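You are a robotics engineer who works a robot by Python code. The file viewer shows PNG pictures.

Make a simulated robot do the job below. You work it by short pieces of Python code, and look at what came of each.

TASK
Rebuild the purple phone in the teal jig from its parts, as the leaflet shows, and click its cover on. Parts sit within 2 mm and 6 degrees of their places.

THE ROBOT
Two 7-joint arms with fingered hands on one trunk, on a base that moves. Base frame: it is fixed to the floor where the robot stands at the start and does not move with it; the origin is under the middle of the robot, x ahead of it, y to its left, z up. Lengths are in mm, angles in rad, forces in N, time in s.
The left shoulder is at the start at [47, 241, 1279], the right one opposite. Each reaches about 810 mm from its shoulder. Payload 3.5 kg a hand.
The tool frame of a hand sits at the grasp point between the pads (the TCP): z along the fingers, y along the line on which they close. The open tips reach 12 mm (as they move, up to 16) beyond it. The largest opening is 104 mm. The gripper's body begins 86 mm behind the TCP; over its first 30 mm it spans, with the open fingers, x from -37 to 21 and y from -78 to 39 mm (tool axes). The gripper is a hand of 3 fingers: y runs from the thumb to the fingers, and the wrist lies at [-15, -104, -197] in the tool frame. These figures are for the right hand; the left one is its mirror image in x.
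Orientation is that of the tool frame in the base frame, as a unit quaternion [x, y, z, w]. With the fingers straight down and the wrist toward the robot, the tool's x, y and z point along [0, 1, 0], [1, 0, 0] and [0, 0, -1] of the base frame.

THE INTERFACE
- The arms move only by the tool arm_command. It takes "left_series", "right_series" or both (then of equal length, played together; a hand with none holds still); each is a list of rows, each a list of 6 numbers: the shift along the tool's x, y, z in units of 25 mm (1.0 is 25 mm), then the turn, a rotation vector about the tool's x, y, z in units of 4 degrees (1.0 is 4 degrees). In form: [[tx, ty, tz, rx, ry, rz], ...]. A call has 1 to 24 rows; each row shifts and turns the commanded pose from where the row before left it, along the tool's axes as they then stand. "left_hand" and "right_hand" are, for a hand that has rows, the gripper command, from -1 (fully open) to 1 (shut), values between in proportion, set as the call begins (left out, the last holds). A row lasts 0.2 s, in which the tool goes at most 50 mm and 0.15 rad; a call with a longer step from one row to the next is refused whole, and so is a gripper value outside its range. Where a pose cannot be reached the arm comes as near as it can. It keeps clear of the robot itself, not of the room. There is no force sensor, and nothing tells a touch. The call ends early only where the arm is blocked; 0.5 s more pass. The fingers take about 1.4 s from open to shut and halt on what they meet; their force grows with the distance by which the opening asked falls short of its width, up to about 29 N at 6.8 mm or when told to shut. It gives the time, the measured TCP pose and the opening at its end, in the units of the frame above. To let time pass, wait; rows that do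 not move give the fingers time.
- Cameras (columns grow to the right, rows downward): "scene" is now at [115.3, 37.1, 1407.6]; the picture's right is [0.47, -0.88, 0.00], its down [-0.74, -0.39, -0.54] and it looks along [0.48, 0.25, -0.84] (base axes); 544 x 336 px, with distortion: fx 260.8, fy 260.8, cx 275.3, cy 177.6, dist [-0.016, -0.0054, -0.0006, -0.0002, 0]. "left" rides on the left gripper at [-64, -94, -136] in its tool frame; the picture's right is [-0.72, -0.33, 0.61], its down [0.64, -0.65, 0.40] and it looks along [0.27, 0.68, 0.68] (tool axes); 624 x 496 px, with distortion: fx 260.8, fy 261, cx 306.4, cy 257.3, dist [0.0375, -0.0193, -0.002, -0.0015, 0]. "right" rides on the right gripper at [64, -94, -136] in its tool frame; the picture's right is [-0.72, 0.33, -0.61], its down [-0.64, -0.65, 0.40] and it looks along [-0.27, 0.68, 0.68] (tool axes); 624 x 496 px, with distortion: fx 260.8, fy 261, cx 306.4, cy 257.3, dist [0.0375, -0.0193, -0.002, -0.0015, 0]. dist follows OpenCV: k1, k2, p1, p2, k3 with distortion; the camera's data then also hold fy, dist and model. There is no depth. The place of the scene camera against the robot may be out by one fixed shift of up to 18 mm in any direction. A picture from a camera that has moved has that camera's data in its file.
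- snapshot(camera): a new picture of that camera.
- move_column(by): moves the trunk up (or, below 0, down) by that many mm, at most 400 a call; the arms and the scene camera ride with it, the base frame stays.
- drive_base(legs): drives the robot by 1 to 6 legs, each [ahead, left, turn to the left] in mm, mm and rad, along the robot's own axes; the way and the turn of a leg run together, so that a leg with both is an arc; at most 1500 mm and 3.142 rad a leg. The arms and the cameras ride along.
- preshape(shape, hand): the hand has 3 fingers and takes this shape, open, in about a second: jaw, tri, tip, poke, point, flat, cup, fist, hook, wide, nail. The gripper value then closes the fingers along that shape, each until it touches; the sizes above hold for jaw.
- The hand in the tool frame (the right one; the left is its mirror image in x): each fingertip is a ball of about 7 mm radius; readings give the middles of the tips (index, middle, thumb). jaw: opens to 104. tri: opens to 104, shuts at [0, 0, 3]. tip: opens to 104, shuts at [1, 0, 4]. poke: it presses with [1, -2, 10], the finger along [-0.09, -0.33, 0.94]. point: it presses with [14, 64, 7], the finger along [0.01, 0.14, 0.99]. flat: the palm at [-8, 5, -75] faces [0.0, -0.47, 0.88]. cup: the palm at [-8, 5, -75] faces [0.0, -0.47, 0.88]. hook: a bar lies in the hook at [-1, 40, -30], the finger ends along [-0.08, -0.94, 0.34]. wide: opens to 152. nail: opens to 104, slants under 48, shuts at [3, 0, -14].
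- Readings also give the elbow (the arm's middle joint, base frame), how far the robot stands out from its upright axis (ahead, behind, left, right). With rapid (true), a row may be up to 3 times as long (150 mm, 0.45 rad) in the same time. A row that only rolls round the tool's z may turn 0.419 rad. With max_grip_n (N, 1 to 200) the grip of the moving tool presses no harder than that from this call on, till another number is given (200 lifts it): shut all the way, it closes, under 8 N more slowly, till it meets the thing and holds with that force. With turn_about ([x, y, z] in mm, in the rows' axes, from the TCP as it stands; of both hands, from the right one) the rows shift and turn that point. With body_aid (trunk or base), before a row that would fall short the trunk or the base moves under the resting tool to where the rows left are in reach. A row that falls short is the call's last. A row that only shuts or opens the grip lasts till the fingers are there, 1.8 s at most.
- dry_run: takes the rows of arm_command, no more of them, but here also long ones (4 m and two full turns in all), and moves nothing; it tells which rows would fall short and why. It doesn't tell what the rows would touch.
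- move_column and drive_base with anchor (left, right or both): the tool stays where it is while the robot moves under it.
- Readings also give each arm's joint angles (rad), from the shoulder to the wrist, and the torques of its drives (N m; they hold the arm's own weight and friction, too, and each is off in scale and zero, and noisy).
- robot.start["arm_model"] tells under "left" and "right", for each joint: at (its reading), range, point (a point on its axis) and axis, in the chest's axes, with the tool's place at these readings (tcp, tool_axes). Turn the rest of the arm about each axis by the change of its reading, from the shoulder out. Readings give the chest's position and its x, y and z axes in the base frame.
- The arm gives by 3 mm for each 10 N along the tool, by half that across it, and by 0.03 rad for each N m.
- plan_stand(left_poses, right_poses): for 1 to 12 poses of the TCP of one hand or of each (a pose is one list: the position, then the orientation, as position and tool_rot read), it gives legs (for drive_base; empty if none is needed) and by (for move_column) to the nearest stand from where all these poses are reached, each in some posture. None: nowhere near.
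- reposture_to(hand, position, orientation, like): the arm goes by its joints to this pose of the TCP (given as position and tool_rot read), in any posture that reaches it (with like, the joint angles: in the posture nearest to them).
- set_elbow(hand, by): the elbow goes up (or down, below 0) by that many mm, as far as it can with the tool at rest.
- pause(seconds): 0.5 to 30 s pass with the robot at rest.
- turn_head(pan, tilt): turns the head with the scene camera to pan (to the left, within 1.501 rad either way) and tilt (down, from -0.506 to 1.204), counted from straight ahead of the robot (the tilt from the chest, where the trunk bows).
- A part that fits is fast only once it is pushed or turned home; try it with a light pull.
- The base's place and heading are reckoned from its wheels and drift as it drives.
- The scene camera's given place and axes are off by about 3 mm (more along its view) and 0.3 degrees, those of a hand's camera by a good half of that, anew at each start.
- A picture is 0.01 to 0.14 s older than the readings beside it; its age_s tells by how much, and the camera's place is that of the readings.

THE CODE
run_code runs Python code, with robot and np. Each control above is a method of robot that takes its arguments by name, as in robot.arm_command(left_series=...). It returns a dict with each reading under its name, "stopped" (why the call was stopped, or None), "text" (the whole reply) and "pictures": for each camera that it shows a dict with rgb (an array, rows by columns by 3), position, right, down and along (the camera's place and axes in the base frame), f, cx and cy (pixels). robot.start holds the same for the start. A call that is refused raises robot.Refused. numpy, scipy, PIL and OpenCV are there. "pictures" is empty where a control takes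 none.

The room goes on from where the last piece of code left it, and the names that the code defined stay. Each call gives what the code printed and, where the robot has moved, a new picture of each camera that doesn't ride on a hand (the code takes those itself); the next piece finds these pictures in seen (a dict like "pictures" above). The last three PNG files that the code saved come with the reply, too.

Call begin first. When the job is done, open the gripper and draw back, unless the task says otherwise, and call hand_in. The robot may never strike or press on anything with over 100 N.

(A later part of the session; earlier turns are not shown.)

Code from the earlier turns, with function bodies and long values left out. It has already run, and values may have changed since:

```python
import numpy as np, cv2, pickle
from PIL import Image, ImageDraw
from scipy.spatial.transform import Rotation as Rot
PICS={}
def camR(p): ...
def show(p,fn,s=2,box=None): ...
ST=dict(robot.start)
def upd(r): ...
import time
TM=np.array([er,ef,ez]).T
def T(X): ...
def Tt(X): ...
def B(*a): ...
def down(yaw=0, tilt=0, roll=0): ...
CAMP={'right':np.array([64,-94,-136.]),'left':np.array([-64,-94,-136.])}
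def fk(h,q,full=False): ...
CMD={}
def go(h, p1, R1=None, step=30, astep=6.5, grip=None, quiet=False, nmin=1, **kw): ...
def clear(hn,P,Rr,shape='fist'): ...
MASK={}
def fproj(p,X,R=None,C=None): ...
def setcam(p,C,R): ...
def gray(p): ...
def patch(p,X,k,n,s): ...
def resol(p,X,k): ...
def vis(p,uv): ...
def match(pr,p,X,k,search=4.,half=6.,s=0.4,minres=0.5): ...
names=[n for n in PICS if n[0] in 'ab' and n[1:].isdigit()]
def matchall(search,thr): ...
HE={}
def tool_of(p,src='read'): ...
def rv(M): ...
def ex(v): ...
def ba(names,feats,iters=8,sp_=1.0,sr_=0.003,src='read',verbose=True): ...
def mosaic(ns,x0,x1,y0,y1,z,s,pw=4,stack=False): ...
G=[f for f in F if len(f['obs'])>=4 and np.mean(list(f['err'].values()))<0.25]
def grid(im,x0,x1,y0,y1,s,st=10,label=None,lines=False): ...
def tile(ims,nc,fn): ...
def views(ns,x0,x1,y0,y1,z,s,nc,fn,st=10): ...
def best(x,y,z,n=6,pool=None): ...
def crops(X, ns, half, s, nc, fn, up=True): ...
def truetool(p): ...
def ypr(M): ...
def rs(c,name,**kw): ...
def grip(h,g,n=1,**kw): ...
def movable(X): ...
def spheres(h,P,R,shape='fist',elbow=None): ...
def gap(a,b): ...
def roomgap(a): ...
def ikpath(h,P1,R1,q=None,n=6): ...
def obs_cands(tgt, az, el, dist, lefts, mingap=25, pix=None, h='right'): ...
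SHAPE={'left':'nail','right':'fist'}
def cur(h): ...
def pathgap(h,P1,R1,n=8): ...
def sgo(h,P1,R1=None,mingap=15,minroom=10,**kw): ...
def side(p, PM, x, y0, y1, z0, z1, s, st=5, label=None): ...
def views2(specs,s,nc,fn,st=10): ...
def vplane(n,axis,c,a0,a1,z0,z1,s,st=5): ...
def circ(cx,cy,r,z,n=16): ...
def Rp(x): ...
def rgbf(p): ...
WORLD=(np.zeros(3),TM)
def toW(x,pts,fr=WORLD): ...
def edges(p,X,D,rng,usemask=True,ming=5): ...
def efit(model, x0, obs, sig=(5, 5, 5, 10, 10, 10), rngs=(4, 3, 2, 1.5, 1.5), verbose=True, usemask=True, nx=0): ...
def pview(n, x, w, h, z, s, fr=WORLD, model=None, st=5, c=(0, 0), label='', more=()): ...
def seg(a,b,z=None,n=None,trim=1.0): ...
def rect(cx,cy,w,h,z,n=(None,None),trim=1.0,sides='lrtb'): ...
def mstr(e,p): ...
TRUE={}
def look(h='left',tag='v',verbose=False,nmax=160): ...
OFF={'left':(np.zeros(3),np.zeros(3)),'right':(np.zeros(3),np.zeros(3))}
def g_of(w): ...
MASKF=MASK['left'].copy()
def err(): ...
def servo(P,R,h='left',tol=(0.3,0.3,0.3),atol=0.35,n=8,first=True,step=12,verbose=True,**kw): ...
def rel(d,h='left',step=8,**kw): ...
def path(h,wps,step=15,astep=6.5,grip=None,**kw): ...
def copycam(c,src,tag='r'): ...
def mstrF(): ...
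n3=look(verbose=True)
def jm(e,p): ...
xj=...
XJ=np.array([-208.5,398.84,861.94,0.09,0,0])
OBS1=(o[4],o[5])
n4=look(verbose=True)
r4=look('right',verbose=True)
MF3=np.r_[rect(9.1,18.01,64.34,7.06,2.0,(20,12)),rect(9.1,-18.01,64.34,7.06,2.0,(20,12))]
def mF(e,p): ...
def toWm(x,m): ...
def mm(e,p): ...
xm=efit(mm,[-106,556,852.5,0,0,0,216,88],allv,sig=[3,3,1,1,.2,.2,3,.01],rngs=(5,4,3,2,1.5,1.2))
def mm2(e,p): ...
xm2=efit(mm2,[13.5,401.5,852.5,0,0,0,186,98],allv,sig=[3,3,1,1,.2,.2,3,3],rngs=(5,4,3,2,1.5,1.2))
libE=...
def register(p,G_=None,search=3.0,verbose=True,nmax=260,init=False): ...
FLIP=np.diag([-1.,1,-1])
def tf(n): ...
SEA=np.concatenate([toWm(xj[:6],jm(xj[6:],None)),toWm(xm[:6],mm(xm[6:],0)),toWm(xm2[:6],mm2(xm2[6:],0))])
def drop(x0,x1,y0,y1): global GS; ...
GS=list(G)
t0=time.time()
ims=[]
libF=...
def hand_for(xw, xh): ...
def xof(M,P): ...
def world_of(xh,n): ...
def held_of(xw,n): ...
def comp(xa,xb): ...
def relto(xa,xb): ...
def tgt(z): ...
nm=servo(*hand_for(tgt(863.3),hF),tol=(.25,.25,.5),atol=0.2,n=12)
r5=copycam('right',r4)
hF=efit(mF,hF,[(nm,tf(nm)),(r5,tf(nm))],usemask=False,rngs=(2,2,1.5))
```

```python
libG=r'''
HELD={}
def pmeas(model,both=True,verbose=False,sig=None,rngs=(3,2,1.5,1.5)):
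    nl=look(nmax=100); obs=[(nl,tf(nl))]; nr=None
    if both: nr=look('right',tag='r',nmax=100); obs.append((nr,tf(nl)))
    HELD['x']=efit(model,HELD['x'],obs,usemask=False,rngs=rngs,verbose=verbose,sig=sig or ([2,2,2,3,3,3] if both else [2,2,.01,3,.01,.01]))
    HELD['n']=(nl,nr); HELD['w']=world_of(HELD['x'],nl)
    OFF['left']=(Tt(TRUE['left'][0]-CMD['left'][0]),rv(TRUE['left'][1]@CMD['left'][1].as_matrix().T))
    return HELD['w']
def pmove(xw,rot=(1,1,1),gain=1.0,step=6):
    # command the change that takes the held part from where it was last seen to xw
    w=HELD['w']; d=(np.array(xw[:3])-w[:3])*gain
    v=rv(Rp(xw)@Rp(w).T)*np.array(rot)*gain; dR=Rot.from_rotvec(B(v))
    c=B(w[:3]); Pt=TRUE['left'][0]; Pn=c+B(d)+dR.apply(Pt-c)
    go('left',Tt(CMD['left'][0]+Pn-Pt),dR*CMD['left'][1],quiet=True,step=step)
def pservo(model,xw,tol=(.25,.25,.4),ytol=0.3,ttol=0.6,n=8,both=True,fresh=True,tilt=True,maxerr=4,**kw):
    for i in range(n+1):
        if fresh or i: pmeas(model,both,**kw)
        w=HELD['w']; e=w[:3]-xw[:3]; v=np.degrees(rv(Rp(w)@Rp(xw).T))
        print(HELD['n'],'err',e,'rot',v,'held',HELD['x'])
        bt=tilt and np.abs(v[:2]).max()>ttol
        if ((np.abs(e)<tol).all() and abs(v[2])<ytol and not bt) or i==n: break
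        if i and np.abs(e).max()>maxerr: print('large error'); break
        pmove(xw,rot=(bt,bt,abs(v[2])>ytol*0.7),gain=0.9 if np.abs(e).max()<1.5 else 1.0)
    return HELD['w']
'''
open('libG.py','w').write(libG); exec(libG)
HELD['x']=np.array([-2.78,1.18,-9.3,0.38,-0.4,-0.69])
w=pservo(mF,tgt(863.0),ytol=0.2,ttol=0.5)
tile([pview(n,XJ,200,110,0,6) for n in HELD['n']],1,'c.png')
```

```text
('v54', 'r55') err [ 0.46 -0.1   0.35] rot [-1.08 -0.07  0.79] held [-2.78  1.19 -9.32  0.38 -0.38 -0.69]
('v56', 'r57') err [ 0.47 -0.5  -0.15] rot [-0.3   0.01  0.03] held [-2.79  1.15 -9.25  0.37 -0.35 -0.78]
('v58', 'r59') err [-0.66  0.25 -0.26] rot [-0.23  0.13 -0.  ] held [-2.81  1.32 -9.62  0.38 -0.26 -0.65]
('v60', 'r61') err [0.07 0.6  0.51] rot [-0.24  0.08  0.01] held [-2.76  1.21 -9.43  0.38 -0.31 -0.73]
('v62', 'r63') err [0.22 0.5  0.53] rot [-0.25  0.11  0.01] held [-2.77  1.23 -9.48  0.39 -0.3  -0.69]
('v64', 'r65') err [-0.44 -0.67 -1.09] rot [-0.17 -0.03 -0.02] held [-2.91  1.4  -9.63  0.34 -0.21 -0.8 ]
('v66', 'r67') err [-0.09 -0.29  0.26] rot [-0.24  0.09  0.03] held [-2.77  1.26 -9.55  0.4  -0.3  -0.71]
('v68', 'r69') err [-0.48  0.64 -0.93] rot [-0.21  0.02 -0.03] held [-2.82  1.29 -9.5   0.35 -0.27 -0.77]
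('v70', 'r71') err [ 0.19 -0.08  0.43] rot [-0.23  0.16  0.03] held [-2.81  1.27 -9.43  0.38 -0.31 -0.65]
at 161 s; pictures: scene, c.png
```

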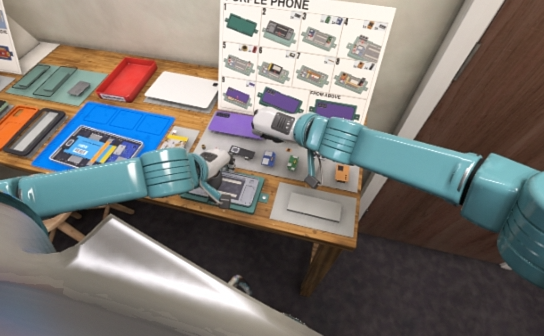

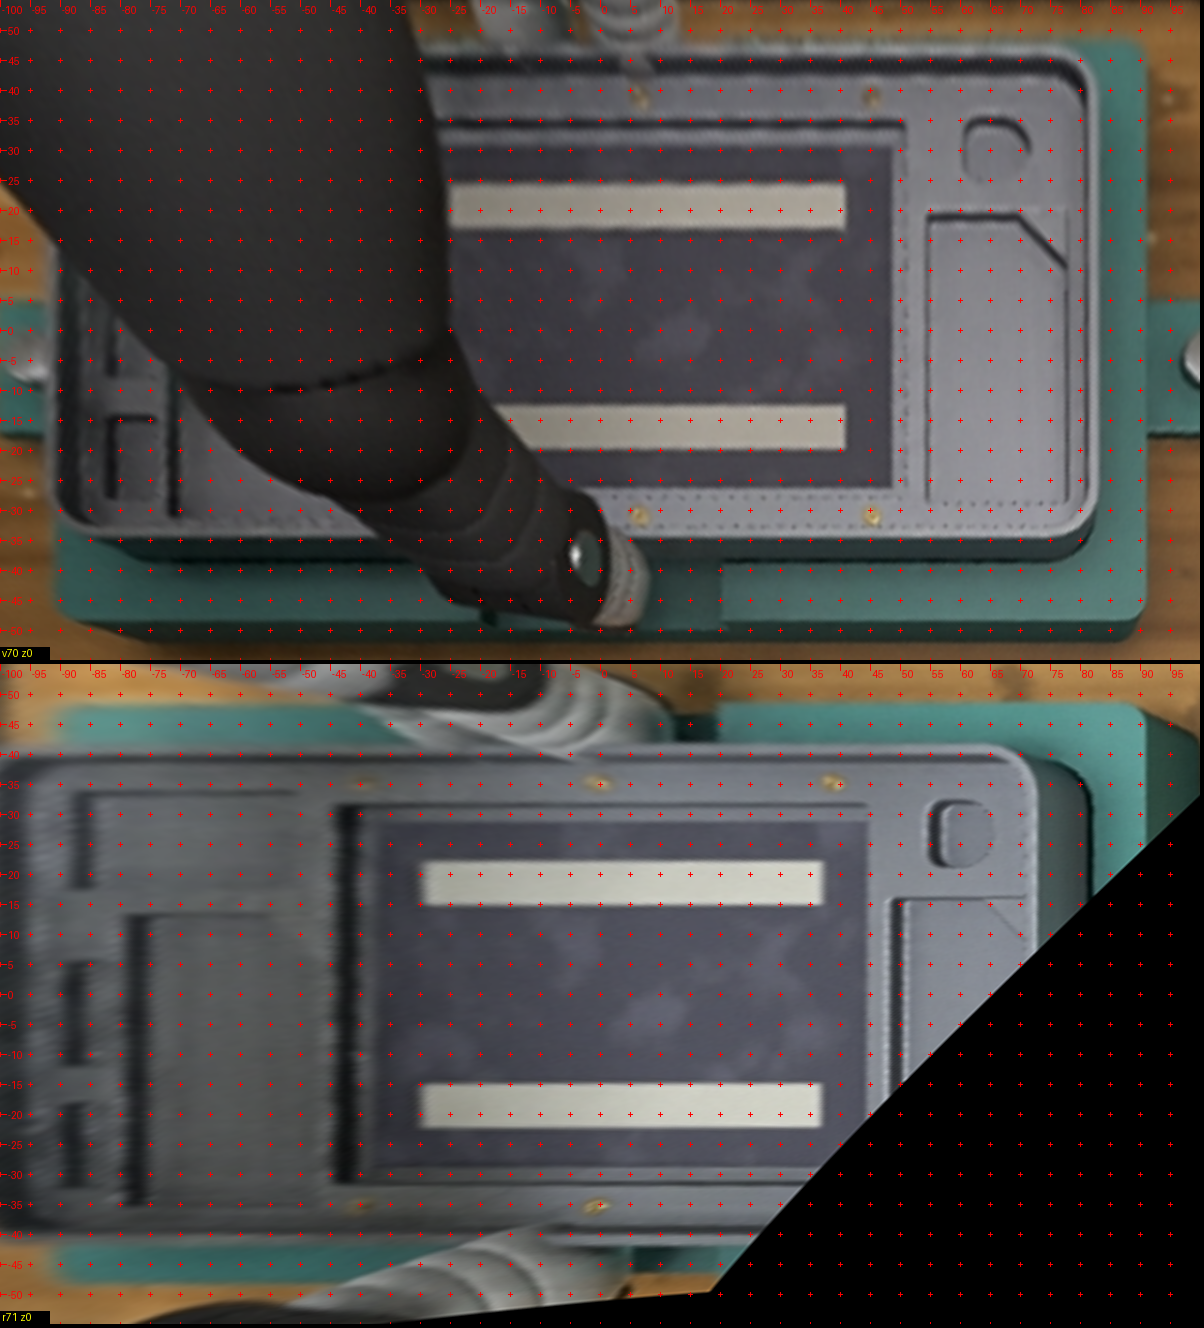

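```python
def diag(ns):
    prev=None
    for n in ns:
        p=PICS[n]; P,M=truetool(p); Pc,Mc=tool_of(p,'cmd'); Pr,Mr=tool_of(p)
        c=np.array(p['st']['chest position']);C=np.array(p['st']['chest axes']).T; pf,Mf=fk('left',p['st']['left_joint angles'])
        print(n,'step',Tt(Pc-prev) if prev is not None else '', 'true-cmd',Tt(P-Pc),'read-cmd',Tt(Pr-Pc),'chest',c,'q',np.round(np.array(p['st']['left_joint angles'])*1000).astype(int)); prev=Pc
diag([f'v{i}' for i in range(54,71,2)])
diag([f'v{i}' for i in range(30,38)])
```

```text
v54 step  true-cmd [-1.92  0.96  0.38] read-cmd [-2.5   1.93  0.21] chest [  27.     0.9 1281.6] q [ -112   949  -471  2323    98 -1309  1168]
v56 step [-0.42 -0.11 -0.34] true-cmd [-1.47  0.54  0.12] read-cmd [-1.74  0.51 -0.14] chest [  27.     0.9 1281.6] q [ -122   953  -475  2327    77 -1293  1168]
v58 step [-0.42  0.45  0.13] true-cmd [-2.16  0.67  0.24] read-cmd [-2.1   1.9   1.92] chest [  27.     0.9 1281.6] q [ -124   956  -473  2325    80 -1286  1168]
v60 step [ 0.59 -0.22  0.23] true-cmd [-2.07  1.34  0.59] read-cmd [-2.05  0.52 -0.41] chest [  27.     0.9 1281.6] q [ -120   955  -473  2325    80 -1292  1166]
v62 step [-0.06 -0.54 -0.46] true-cmd [-1.84  1.77  1.12] read-cmd [-1.8   1.02  0.15] chest [  27.     1.  1281.6] q [ -119   955  -473  2327    80 -1292  1166]
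v64 step [-0.2  -0.45 -0.48] true-cmd [-2.17  0.89  0.12] read-cmd [-2.22 -0.23  0.92] chest [  27.     0.9 1281.6] q [ -127   956  -473  2325    75 -1286  1169]
v66 step [0.4  0.6  0.98] true-cmd [-2.34  0.8   0.41] read-cmd [-3.3   0.57 -0.26] chest [  27.1    0.9 1281.6] q [ -124   956  -473  2328    79 -1292  1168]
v68 step [ 0.08  0.27 -0.23] true-cmd [-2.78  1.44 -0.6 ] read-cmd [-2.92  0.5  -0.03] chest [  27.     0.9 1281.6] q [ -122   955  -473  2321    79 -1286  1166]
v70 step [ 0.44 -0.58  0.84] true-cmd [-2.54  1.32 -0.15] read-cmd [-1.95  0.95 -0.17] chest [  27.     1.  1281.6] q [ -120   953  -473  2328    79 -1295  1166]
v30 step  true-cmd [-3.29  1.12 -0.46] read-cmd [-4.08  0.   -0.61] chest [  27.2    0.9 1280.9] q [  340   274  -927  1998  -215 -1670  1124]
v31 step [0.69 0.52 1.23] true-cmd [-2.74  0.86 -0.24] read-cmd [-3.3   0.88  0.16] chest [  27.1    0.9 1280.9] q [  344   271  -927  1998  -215 -1676  1122]
v32 step [-0.36  0.31  0.  ] true-cmd [-2.46  1.49 -0.21] read-cmd [-1.8   1.43 -1.24] chest [  27.1    0.9 1280.9] q [  346   271  -925  1997  -213 -1674  1122]
v33 step [-0.29 -0.5  -0.03] true-cmd [-2.3   2.12 -0.19] read-cmd [-1.58  2.04 -1.21] chest [  27.1    0.9 1280.9] q [  346   271  -925  1997  -213 -1674  1122]
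v34 step [-0.18 -0.6  -0.02] true-cmd [-1.93  1.52 -0.06] read-cmd [-1.91  2.26  0.91] chest [  27.1    0.9 1280.9] q [  344   271  -927  1998  -216 -1676  1122]
v35 step [-0.34  0.41 -0.11] true-cmd [-1.55  0.92  0.01] read-cmd [-1.49  1.72  1.02] chest [  27.1    0.9 1280.9] q [  344   271  -927  2000  -216 -1676  1122]
v36 step [-0.38  0.58 -0.07] true-cmd [-2.33  1.04  0.18] read-cmd [-2.1   0.05  0.7 ] chest [  27.1    0.9 1280.9] q [  342   274  -923  2000  -213 -1674  1122]
v37 step [ 0.61 -0.02 -0.15] true-cmd [-2.16  1.22  0.25] read-cmd [-2.49  0.53  0.95] chest [  27.1    0.9 1280.9] q [  344   271  -925  1998  -215 -1674  1121]
at 161 s; pictures: none, as the robot has not moved
```

```python
rel((-0.3,0.15,-2.2),step=1.2)
w=pmeas(mF); print(relto(XJ,w),HELD['x'])
if abs(HELD['x'][2]+9.5)<0.45 and w[2]<861.7:
    e=w[:3]-XJ[:3]
    rel((-0.5*e[0],-0.5*e[1],859.5-w[2]),step=1.0)
    w=pmeas(mF); print(relto(XJ,w),HELD['x'])
tile([pview(n,XJ,200,110,0,6) for n in HELD['n']],1,'c.png')
```

```text
[ 0.68  0.11 -0.51  0.01 -0.26  0.02] [-2.77  1.16 -9.33  0.39 -0.34 -0.78]
[ 0.07 -0.05 -1.36 -0.05 -0.11  0.04] [-2.76  1.17 -9.34  0.36 -0.32 -0.69]
at 163 s; pictures: scene, c.png
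```

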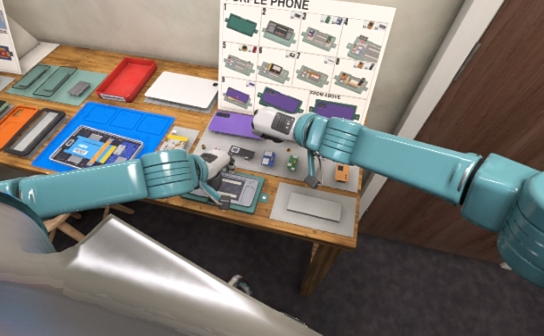

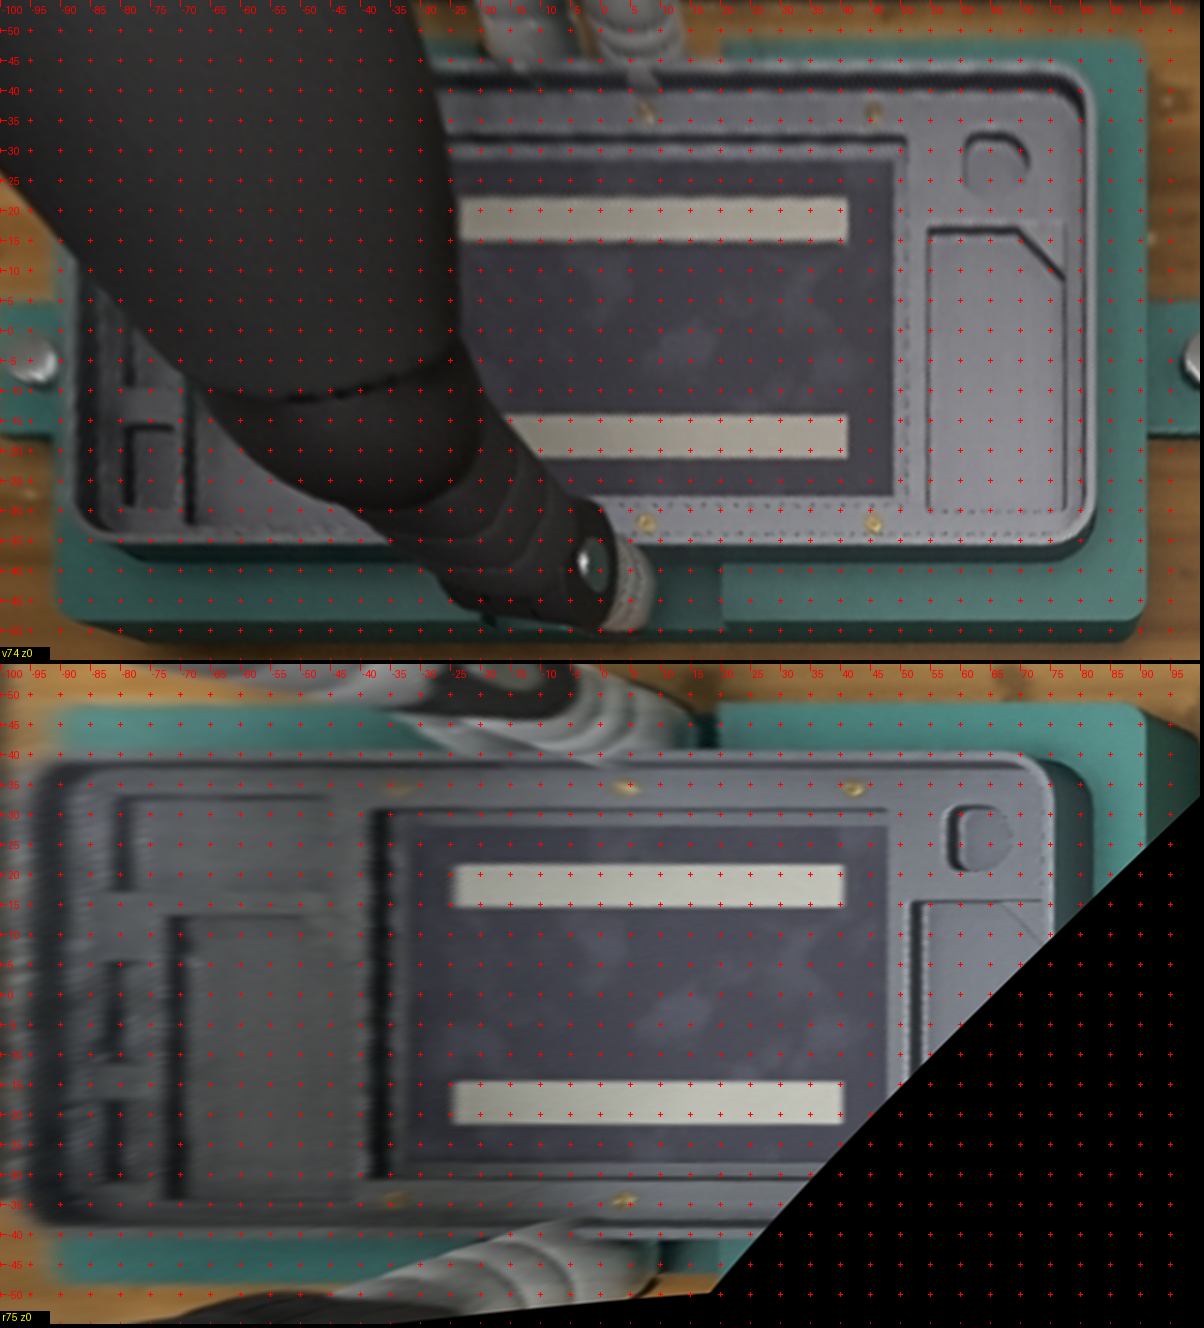

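```python
rel((0,0,-1.1),step=1.0)
w=pmeas(mF); print(relto(XJ,w),HELD['x'],OFF['left'][0])
grip('left',g_of(88),3); print(ST['left_grip_width'])
n5=look(); r5=look('right')
x=efit(mF,tgt(858.0),[n5,r5],usemask=False); print(relto(XJ,x))
rel((0,0,40),step=8)
n6=look(); r6=look('right')
XF=efit(MF3,x,[n6,r6],usemask=False); print(relto(XJ,XF))
tile([pview(n,XJ,200,110,0,6) for n in (n6,r6)],1,'c.png')
```

```text
[-0.02  0.21 -1.71  0.02  0.22  0.73] [-2.8   1.05 -9.23  0.44 -0.26 -0.09] [-2.13  1.66  1.68]
86.6
fit [-208.4   398.61  857.98    0.11    0.      0.05] in 238/240 med 0.10 sd [0.1  0.05 0.09 0.11 0.21 0.13]
[ 0.1  -0.23 -3.96  0.02  0.    0.05]
fit [-208.4   398.59  857.99    0.13    0.      0.05] in 239/240 med 0.09 sd [0.11 0.05 0.1  0.11 0.23 0.14]
[ 0.1  -0.25 -3.95  0.04  0.    0.05]
at 166 s; pictures: scene, c.png
```

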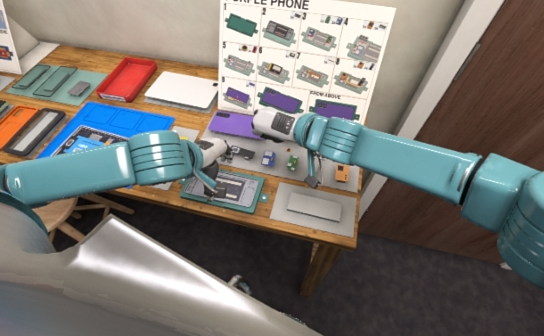

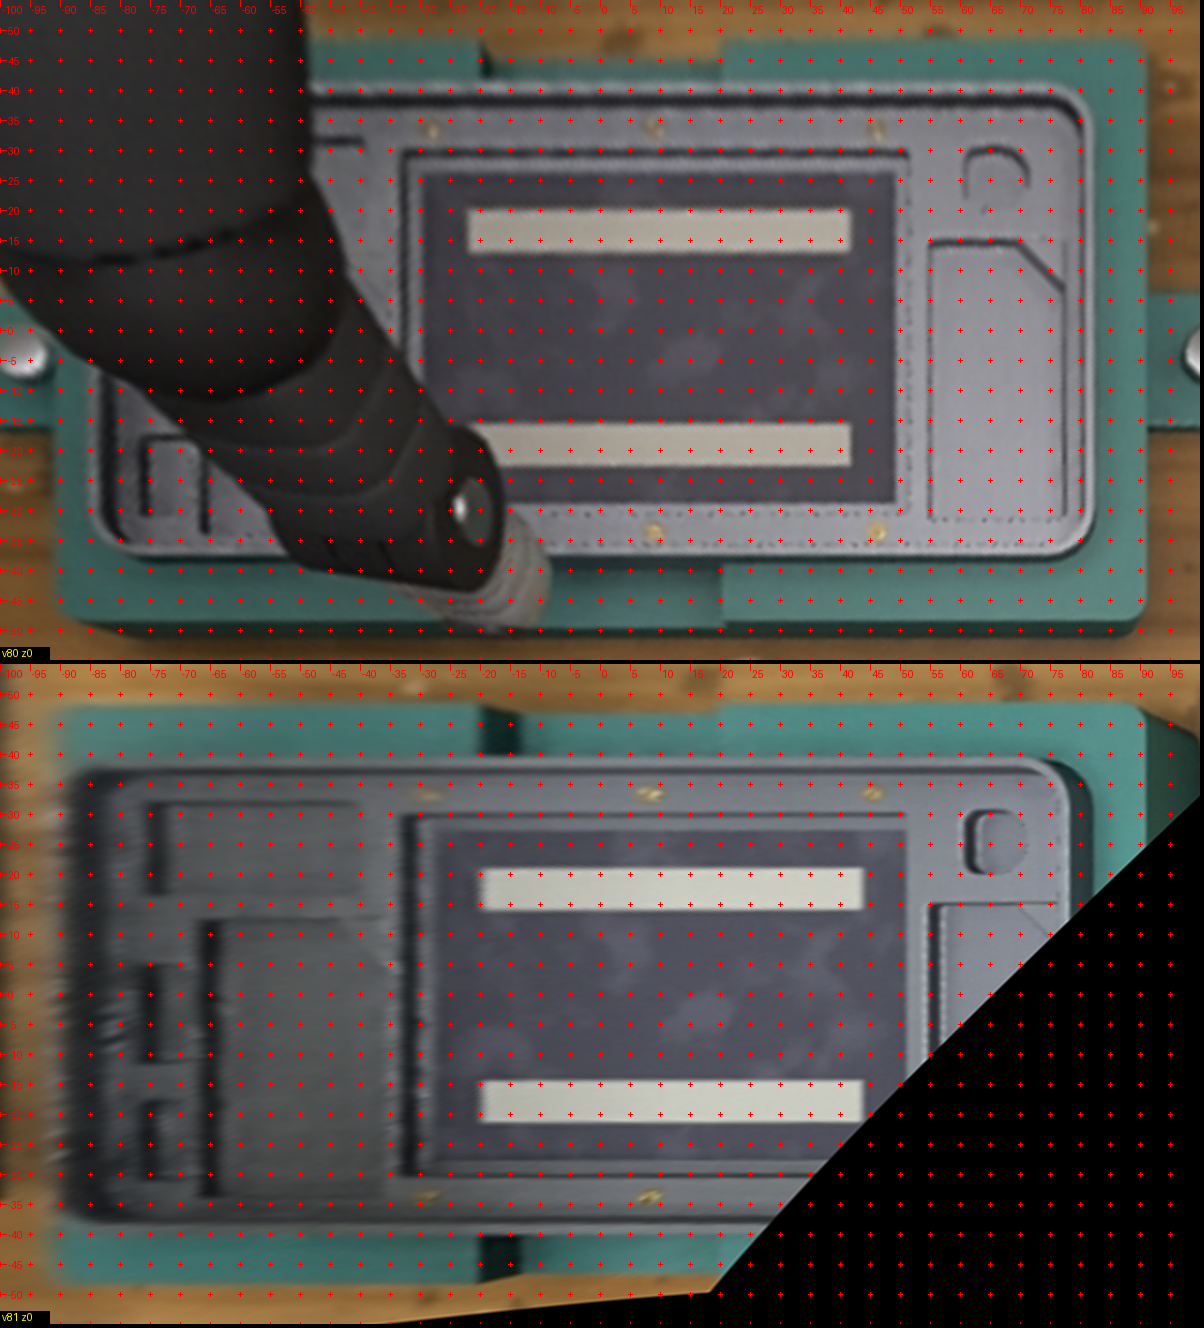

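```python
sgo('right',(40,520,990),OBS1[1])
rel((0,0,15))
r=upd(robot.preshape(shape='fist',hand='left')); SHAPE['left']='fist'
pv=[]
for x,y,yaw in[(-275,385,0),(-255,420,0),(-145,395,0),(-145,425,0),(-200,400,-45),(-330,400,-70),(-210,340,0)]:
    Rr=down(yaw); P=Tt(B(x,y,1022)-Rr.apply(CAMP['left']))
    sgo('left',P,Rr,quiet=True); n=look(); PICS[n]['mask']=MASKF; pv.append(n)
print(pv)
XF=efit(MF3,XF,pv); print(relto(XJ,XF))
tile([pview(n,XF,56,82,5,12,c=(-56,0),st=2) for n in pv[:2]],2,'a.png')
tile([pview(n,XF,42,82,5,12,c=(64,0),st=2) for n in pv[2:4]],2,'b.png')
```

```text
right at [ 40.1 518.9 993. ] err [ 0.1 -1.1  3. ] rot err [ 0.2   0.39 -0.09] w 0.0
['v82', 'v83', 'v84', 'v85', 'v86', 'v87', 'v88']
fit [-208.42  398.53  857.84    0.12   -0.     -0.01] in 496/499 med 0.07 sd [0.03 0.03 0.09 0.06 0.25 0.16]
[ 0.07 -0.31 -4.1   0.03 -0.   -0.01]
at 181 s; pictures: scene, a.png, b.png
```

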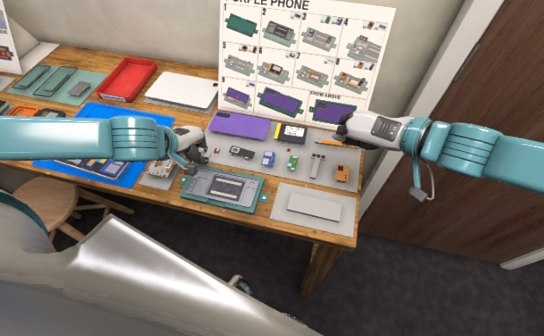

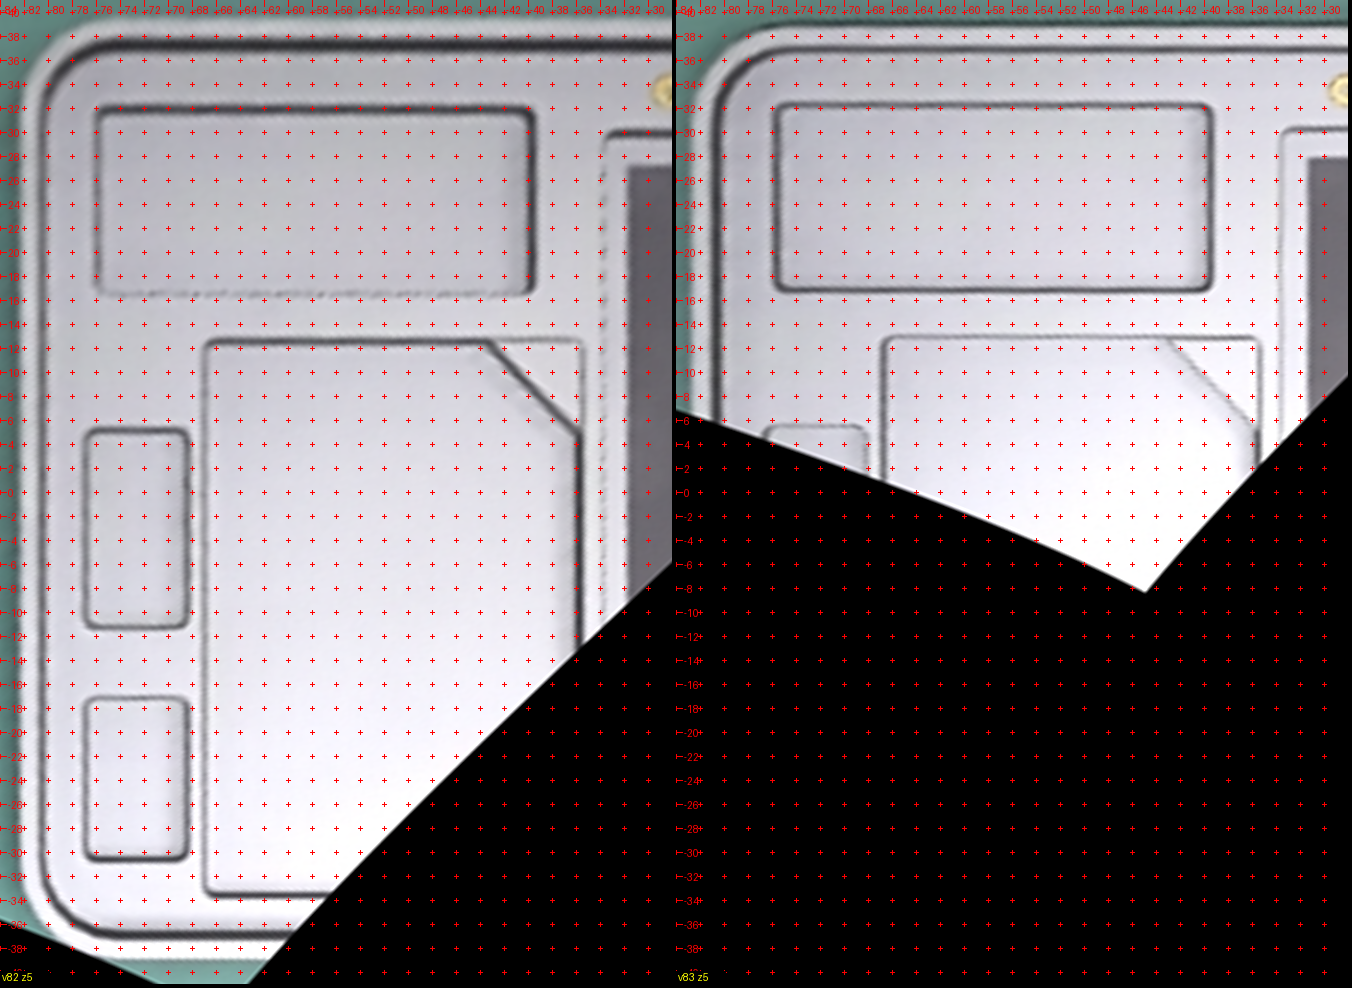

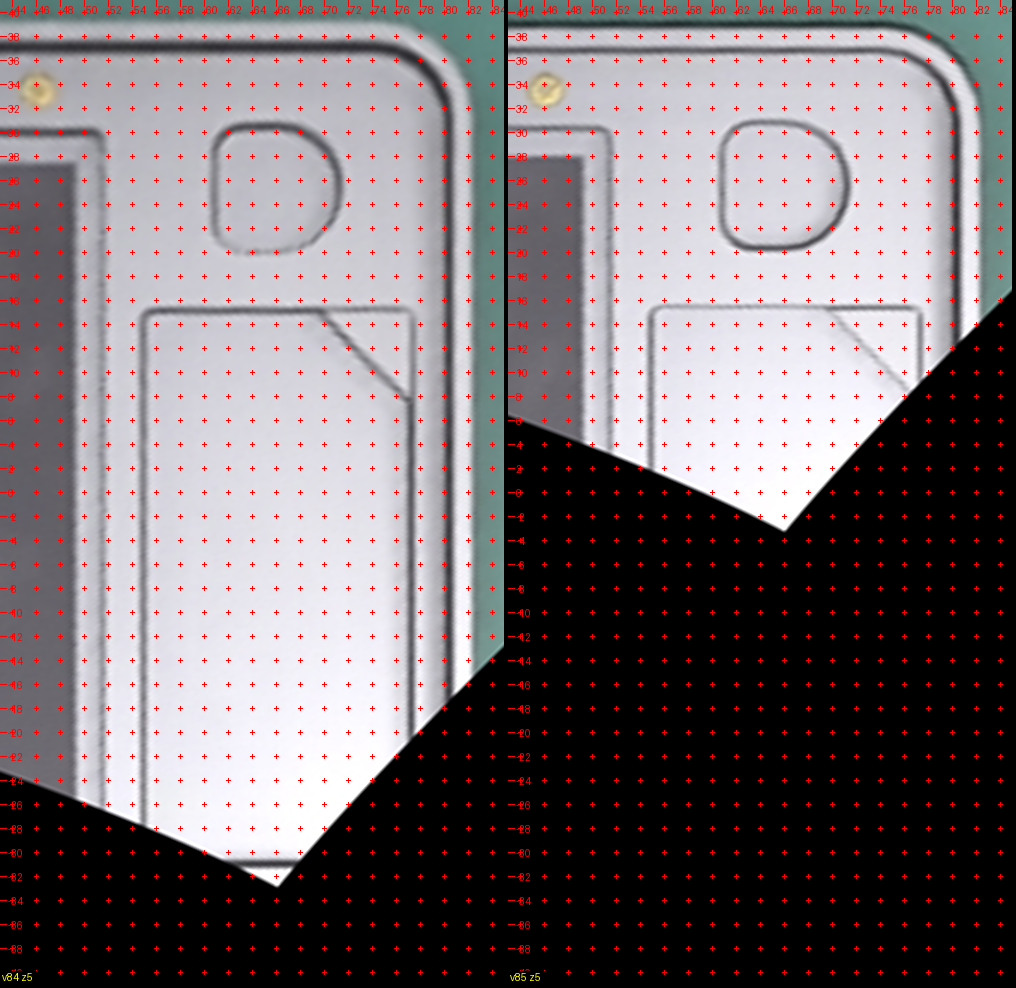

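```python
PK={'cam3':(-57.7,24.45),'blue':(-51.15,-10.4),'red':(-72.6,-2.95),'cam1':(-72.6,-23.85),'green':(66.1,-7.8),'motor':(66.1,25.5),'bat':(9.0,0)}
sgo('left',(-260,440,960),down(-45))
r=upd(robot.preshape(shape='nail',hand='left')); SHAPE['left']='nail'
sgo('left',(-200,440,1000),down(-90,-55),grip=0.4)
INSP=(np.array([-117.21,556.86,964.67]),Rot.from_quat(PICS['n1r']['cmd']['right'][1]))
sgo('right',*INSP)
sgo('left',(-120,450,1000),down(-90,-55))
ims=[]
for g in(0.3,0.6,0.85):
    grip('left',g,3); nl=look(verbose=True); nr=look('right',verbose=True)
    ims.append(pview(nr,np.zeros(6),36,70,6.5,12,tf(nl),st=2,label=f'w {ST["left_grip_width"]}')); print(ST['left_fingertips'])
tile(ims,3,'a.png'); show(PICS[nr],'b.png',2)
```

```text
left at [-263.6  440.8  960.2] err [-3.6  0.8  0.2] rot err [-0.14  0.08  0.12] w 0.0
left at [-203.7  441.3 1002.3] err [-3.7  1.3  2.3] rot err [ 0.01 -0.2  -0.09] w 30.8
right at [-116.4  557.4  967.9] err [0.8 0.6 3.2] rot err [0.11 0.32 0.26] w 0.0
left at [-121.8  452.  1001. ] err [-1.8  2.   1. ] rot err [-0.03 -0.09  0.02] w 30.8
reg left: 63/69 med 0.12 edges 144/152 tcp [-122.44  452.47 1001.54] vs read [-0.6  0.2  0.6] ypr [-89.85 -55.13  -0.14]
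reg right: 82/89 med 0.15 edges 67/68 tcp [-117.28  556.95  966.89] vs read [-0.6 -0.6 -0.9] ypr [ 60.28 -45.44   6.33]
[[-1.4, 26.1, -13.7], [8.5, -3.5, -46.9], [-1.0, -26.8, -14.4]]
reg left: 63/68 med 0.12 edges 143/150 tcp [-122.45  452.51 1001.58] vs read [-0.5  0.3  0.7] ypr [-89.86 -55.13  -0.13]
reg right: 81/88 med 0.17 edges 66/68 tcp [-117.26  556.94  966.88] vs read [-0.6 -0.7 -0.9] ypr [ 60.28 -45.45   6.32]
[[-2.7, 16.7, -13.8], [8.5, -3.5, -46.9], [-1.0, -17.3, -15.6]]
reg left: 63/69 med 0.12 edges 143/150 tcp [-122.46  452.51 1001.58] vs read [-0.5  0.3  0.7] ypr [-89.86 -55.13  -0.14]
reg right: 83/90 med 0.15 edges 67/68 tcp [-117.27  556.97  966.89] vs read [-0.6 -0.6 -0.9] ypr [ 60.27 -45.44   6.33]
[[-4.2, 9.7, -13.9], [8.9, -3.4, -48.7], [-3.1, -10.5, -15.9]]
at 194 s; pictures: scene, a.png, b.png
```

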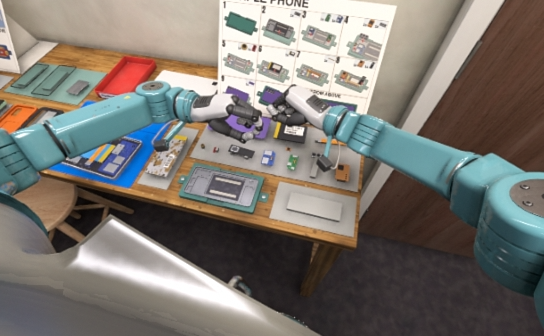

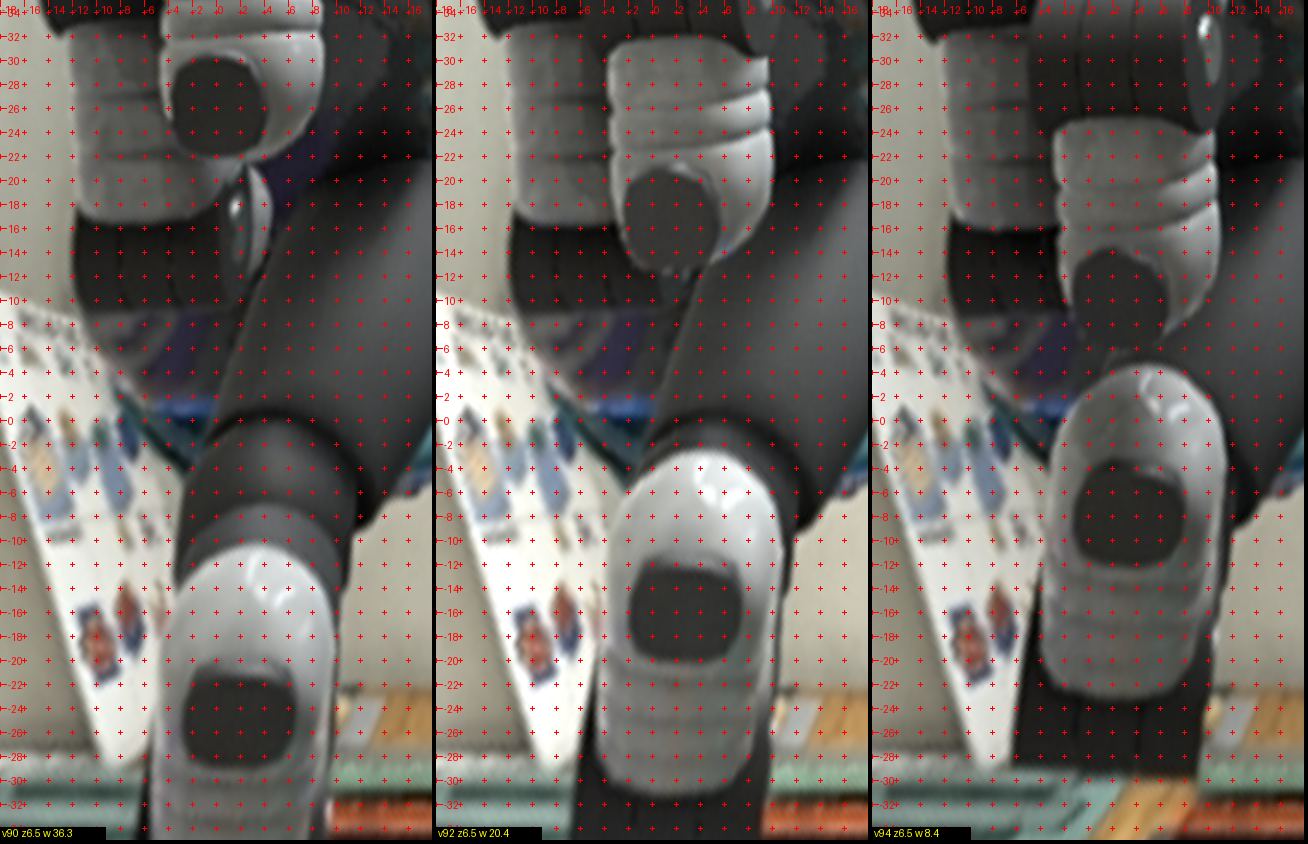

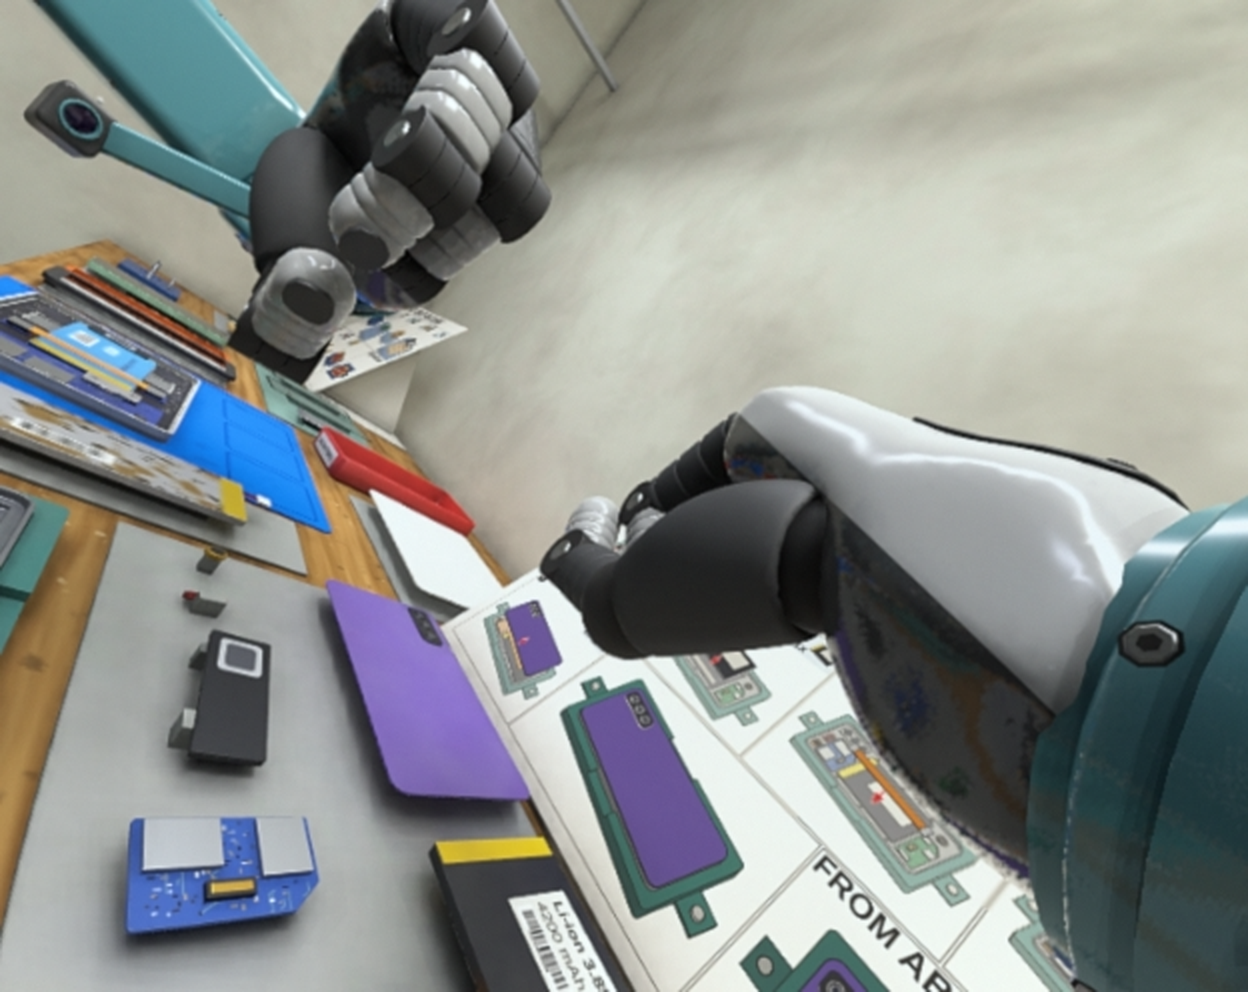

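```python
libH=r'''
def efit(model,x0,obs,sig=(5,5,5,10,10,10),rngs=(4,3,2,1.5,1.5),verbose=True,usemask=True,xp=None):
    obs=[(o,WORLD) if isinstance(o,str) else o for o in obs]
    x0=np.array(x0,float); x=x0.copy(); sig=np.array(sig,float)
    if xp is not None: x0=np.array(xp,float)
    mf=model if callable(model) else (lambda e,p:model)
    for rng in rngs:
        E=[];MM=[]
        for n,fr in obs:
            p=PICS[n]; p['cp']=Rp(x).T@(fr[1].T@(p['position']-fr[0])-x[:3])
            m=mf(x[6:],p); X=toW(x,m[:,:3],fr); D=m[:,3:]@Rp(x).T@fr[1].T; MM.append(m)
            e=list(edges(p,X,D,rng,usemask))
            if 'occ' in p: e[2]=e[2]&~occluded(p,X)
            E.append(e)
        def res(x): return np.concatenate([((fproj(PICS[n],toW(x,(mf(x[6:],PICS[n]) if len(x)>6 else m)[:,:3],fr))-e[0])*e[1]).sum(1)[e[2]] for (n,fr),e,m in zip(obs,E,MM)])
        w0=np.concatenate([e[3][e[2]] for e in E])
        for it in range(3):
            r=res(x); w=w0/(1+(r/(rng*0.3))**2)/0.8
            J=np.stack([(res(x+1e-3*e)-r)/1e-3 for e in np.eye(len(x))],1)
            A=np.r_[J*w[:,None],np.diag(1/sig)]
            x=x-np.linalg.lstsq(A,np.r_[r*w,(x-x0)/sig],rcond=None)[0]
    r=res(x); FIT['q']=((np.abs(r)<0.5).sum(),len(r)); FIT['sd']=np.sqrt(np.diag(np.linalg.inv(A.T@A)))
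    if verbose: print('fit',np.round(x,2),f'in {(np.abs(r)<0.5).sum()}/{len(r)} med {np.median(np.abs(r)):.2f} sd',np.round(FIT['sd'],2)[:6])
    return x
FIT={}
def occluded(p,X):
    # p['occ']: spheres (centres, radii) in base axes
    c,r=p['occ']; C=p['position']; d=X-C; L=np.linalg.norm(d,axis=1); d=d/L[:,None]
    t=np.clip(d@(c-C).T,0,L[:,None]-0.5); q=C+t[...,None]*d[:,None]-c[None]
    return (np.linalg.norm(q,axis=2)<r[None]).any(1)
def sil(poly,z0,z1,p,ns=None,trim=1.2,near='bottom'):
    # outline of a prism (ccw polygon): the lower edge on sides that face the camera, else the upper
    out=[]; c=p['cp']
    for i in range(len(poly)):
        a=np.array(poly[i],float);b=np.array(poly[(i+1)%len(poly)],float); nn=np.array([b[1]-a[1],a[0]-b[0]])
        if ns is not None and ns[i]==0: continue
        facing=(c[:2]-a)@nn>0
        z=(z0 if facing else z1) if c[2]>z1 else (z1 if facing else z0)
        out.append(seg(a,b,z,None if ns is None else ns[i],trim))
    return np.concatenate(out)
def box(w,h,cx=0,cy=0): return [(cx-w/2,cy-h/2),(cx+w/2,cy-h/2),(cx+w/2,cy+h/2),(cx-w/2,cy+h/2)]
def mview(n,x,model,w,h,z,s,fr=WORLD,**kw):
    p=PICS[n]; p['cp']=Rp(x).T@(fr[1].T@(p['position']-fr[0])-x[:3])
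    m=model(x[6:],p) if callable(model) else model
    if 'occ' in p: m=m[~occluded(p,toW(x,m[:,:3],fr))]
    return pview(n,x,w,h,z,s,fr,m,**kw)
def chamf(w,h,c): return [(-w/2,-h/2),(w/2,-h/2),(w/2,h/2-c),(w/2-c,h/2),(-w/2,h/2)]
'''
open('libH.py','w').write(libH); exec(libH)
def mblue(e,p):
    return np.r_[sil(chamf(e[0],e[1],e[2]),0,1,p,[20,24,6,14,30]),rect(e[3],e[4],e[5],e[6],e[11],(12,9)),rect(e[7],e[8],e[9],e[10],e[11],(10,12))]
bv=best(-122,507,863,10,names+['v84','v85'])+['n1r','v45']
xb=efit(mblue,[-122.5,507,862,2.4,0,0,30.6,45.4,8,-4.4,13.5,18.7,14,-5.5,-12,15,18,2.3],bv,sig=[2,2,.5,3,1,1]+[1]*12,rngs=(3,2,1.5,1.2,1.2))
def mgreen(e,p):
    return np.r_[sil(chamf(e[0],e[1],e[2]),0,1,p,[14,24,6,9,30]),rect(e[3],e[4],e[5],e[6],e[11],(7,7)),rect(e[7],e[8],e[9],e[10],e[11],(6,4)),rect(e[12],e[13],e[14],e[15],e[11],(8,3))]
gv=best(-60,507,863,10,names)+['n1r','v45']
xg=efit(mgreen,[-60.3,507,862,178.6,0,0,21.5,45.4,8,6.2,7.6,9.6,8.8,-4.6,18,8,5.8,2.4,-1.8,-19.2,11.7,4.8],gv,sig=[2,2,.5,3,1,1]+[1]*16,rngs=(3,2,1.5,1.2,1.2))
tile([mview(n,xb,mblue,42,56,1,8) for n in bv[:3]+bv[-1:]]+[mview(n,xg,mgreen,42,56,1,8) for n in gv[:3]+gv[-1:]],4,'a.png')
```

```text
fit [-122.64  507.22  861.99    3.29   -0.     -0.36   30.43   45.51    7.81   -3.89   13.38   18.85   13.87   -5.97  -12.15   14.86   17.87    2.45] in 1816/2058 med 0.14 sd [0.03 0.04 0.06 0.1  0.16 0.19]
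fit [-60.52 506.58 862.08 178.2    0.25   0.03  21.66  45.17   8.05   6.07   7.4    9.42   8.77  -4.95  17.44   7.78   5.79   2.36  -2.01 -19.61  11.8
   4.8 ] in 1388/1615 med 0.15 sd [0.03 0.06 0.09 0.14 0.23 0.39]
at 194 s; pictures: a.png
```

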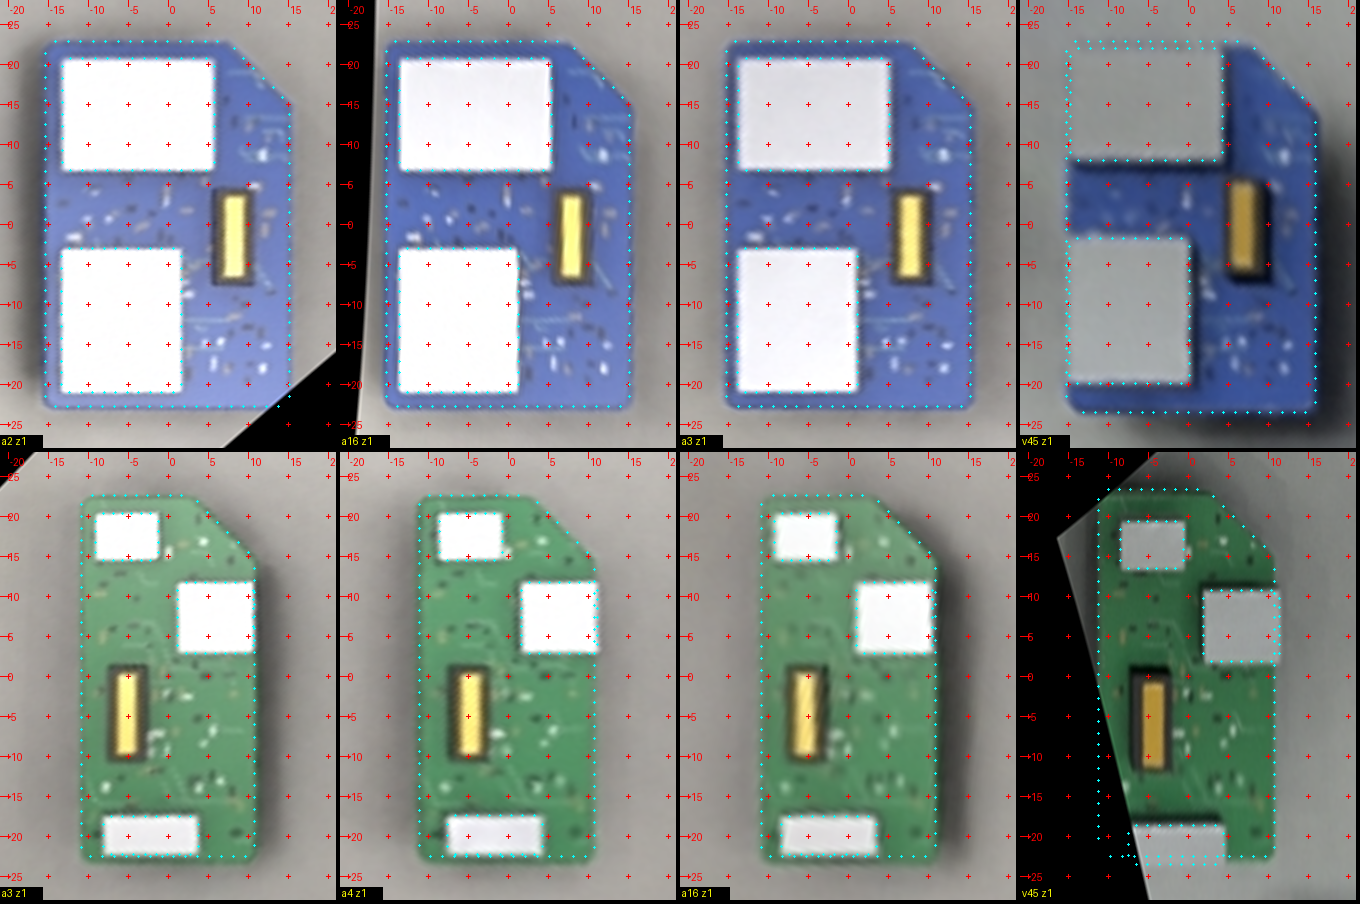

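```python
ims=[]
for i,g in[(1,.8),(2,.6),(3,.4),(4,.15)]:
    ims.append(side(PICS[f'n1r_{i}'],truetool(PICS[f'n1_{i}']),-2,-32,36,-19,-2,20,st=2,label=f'g {g}'))
tile(ims,1,'a.png')
```

```text
at 194 s; pictures: a.png
```

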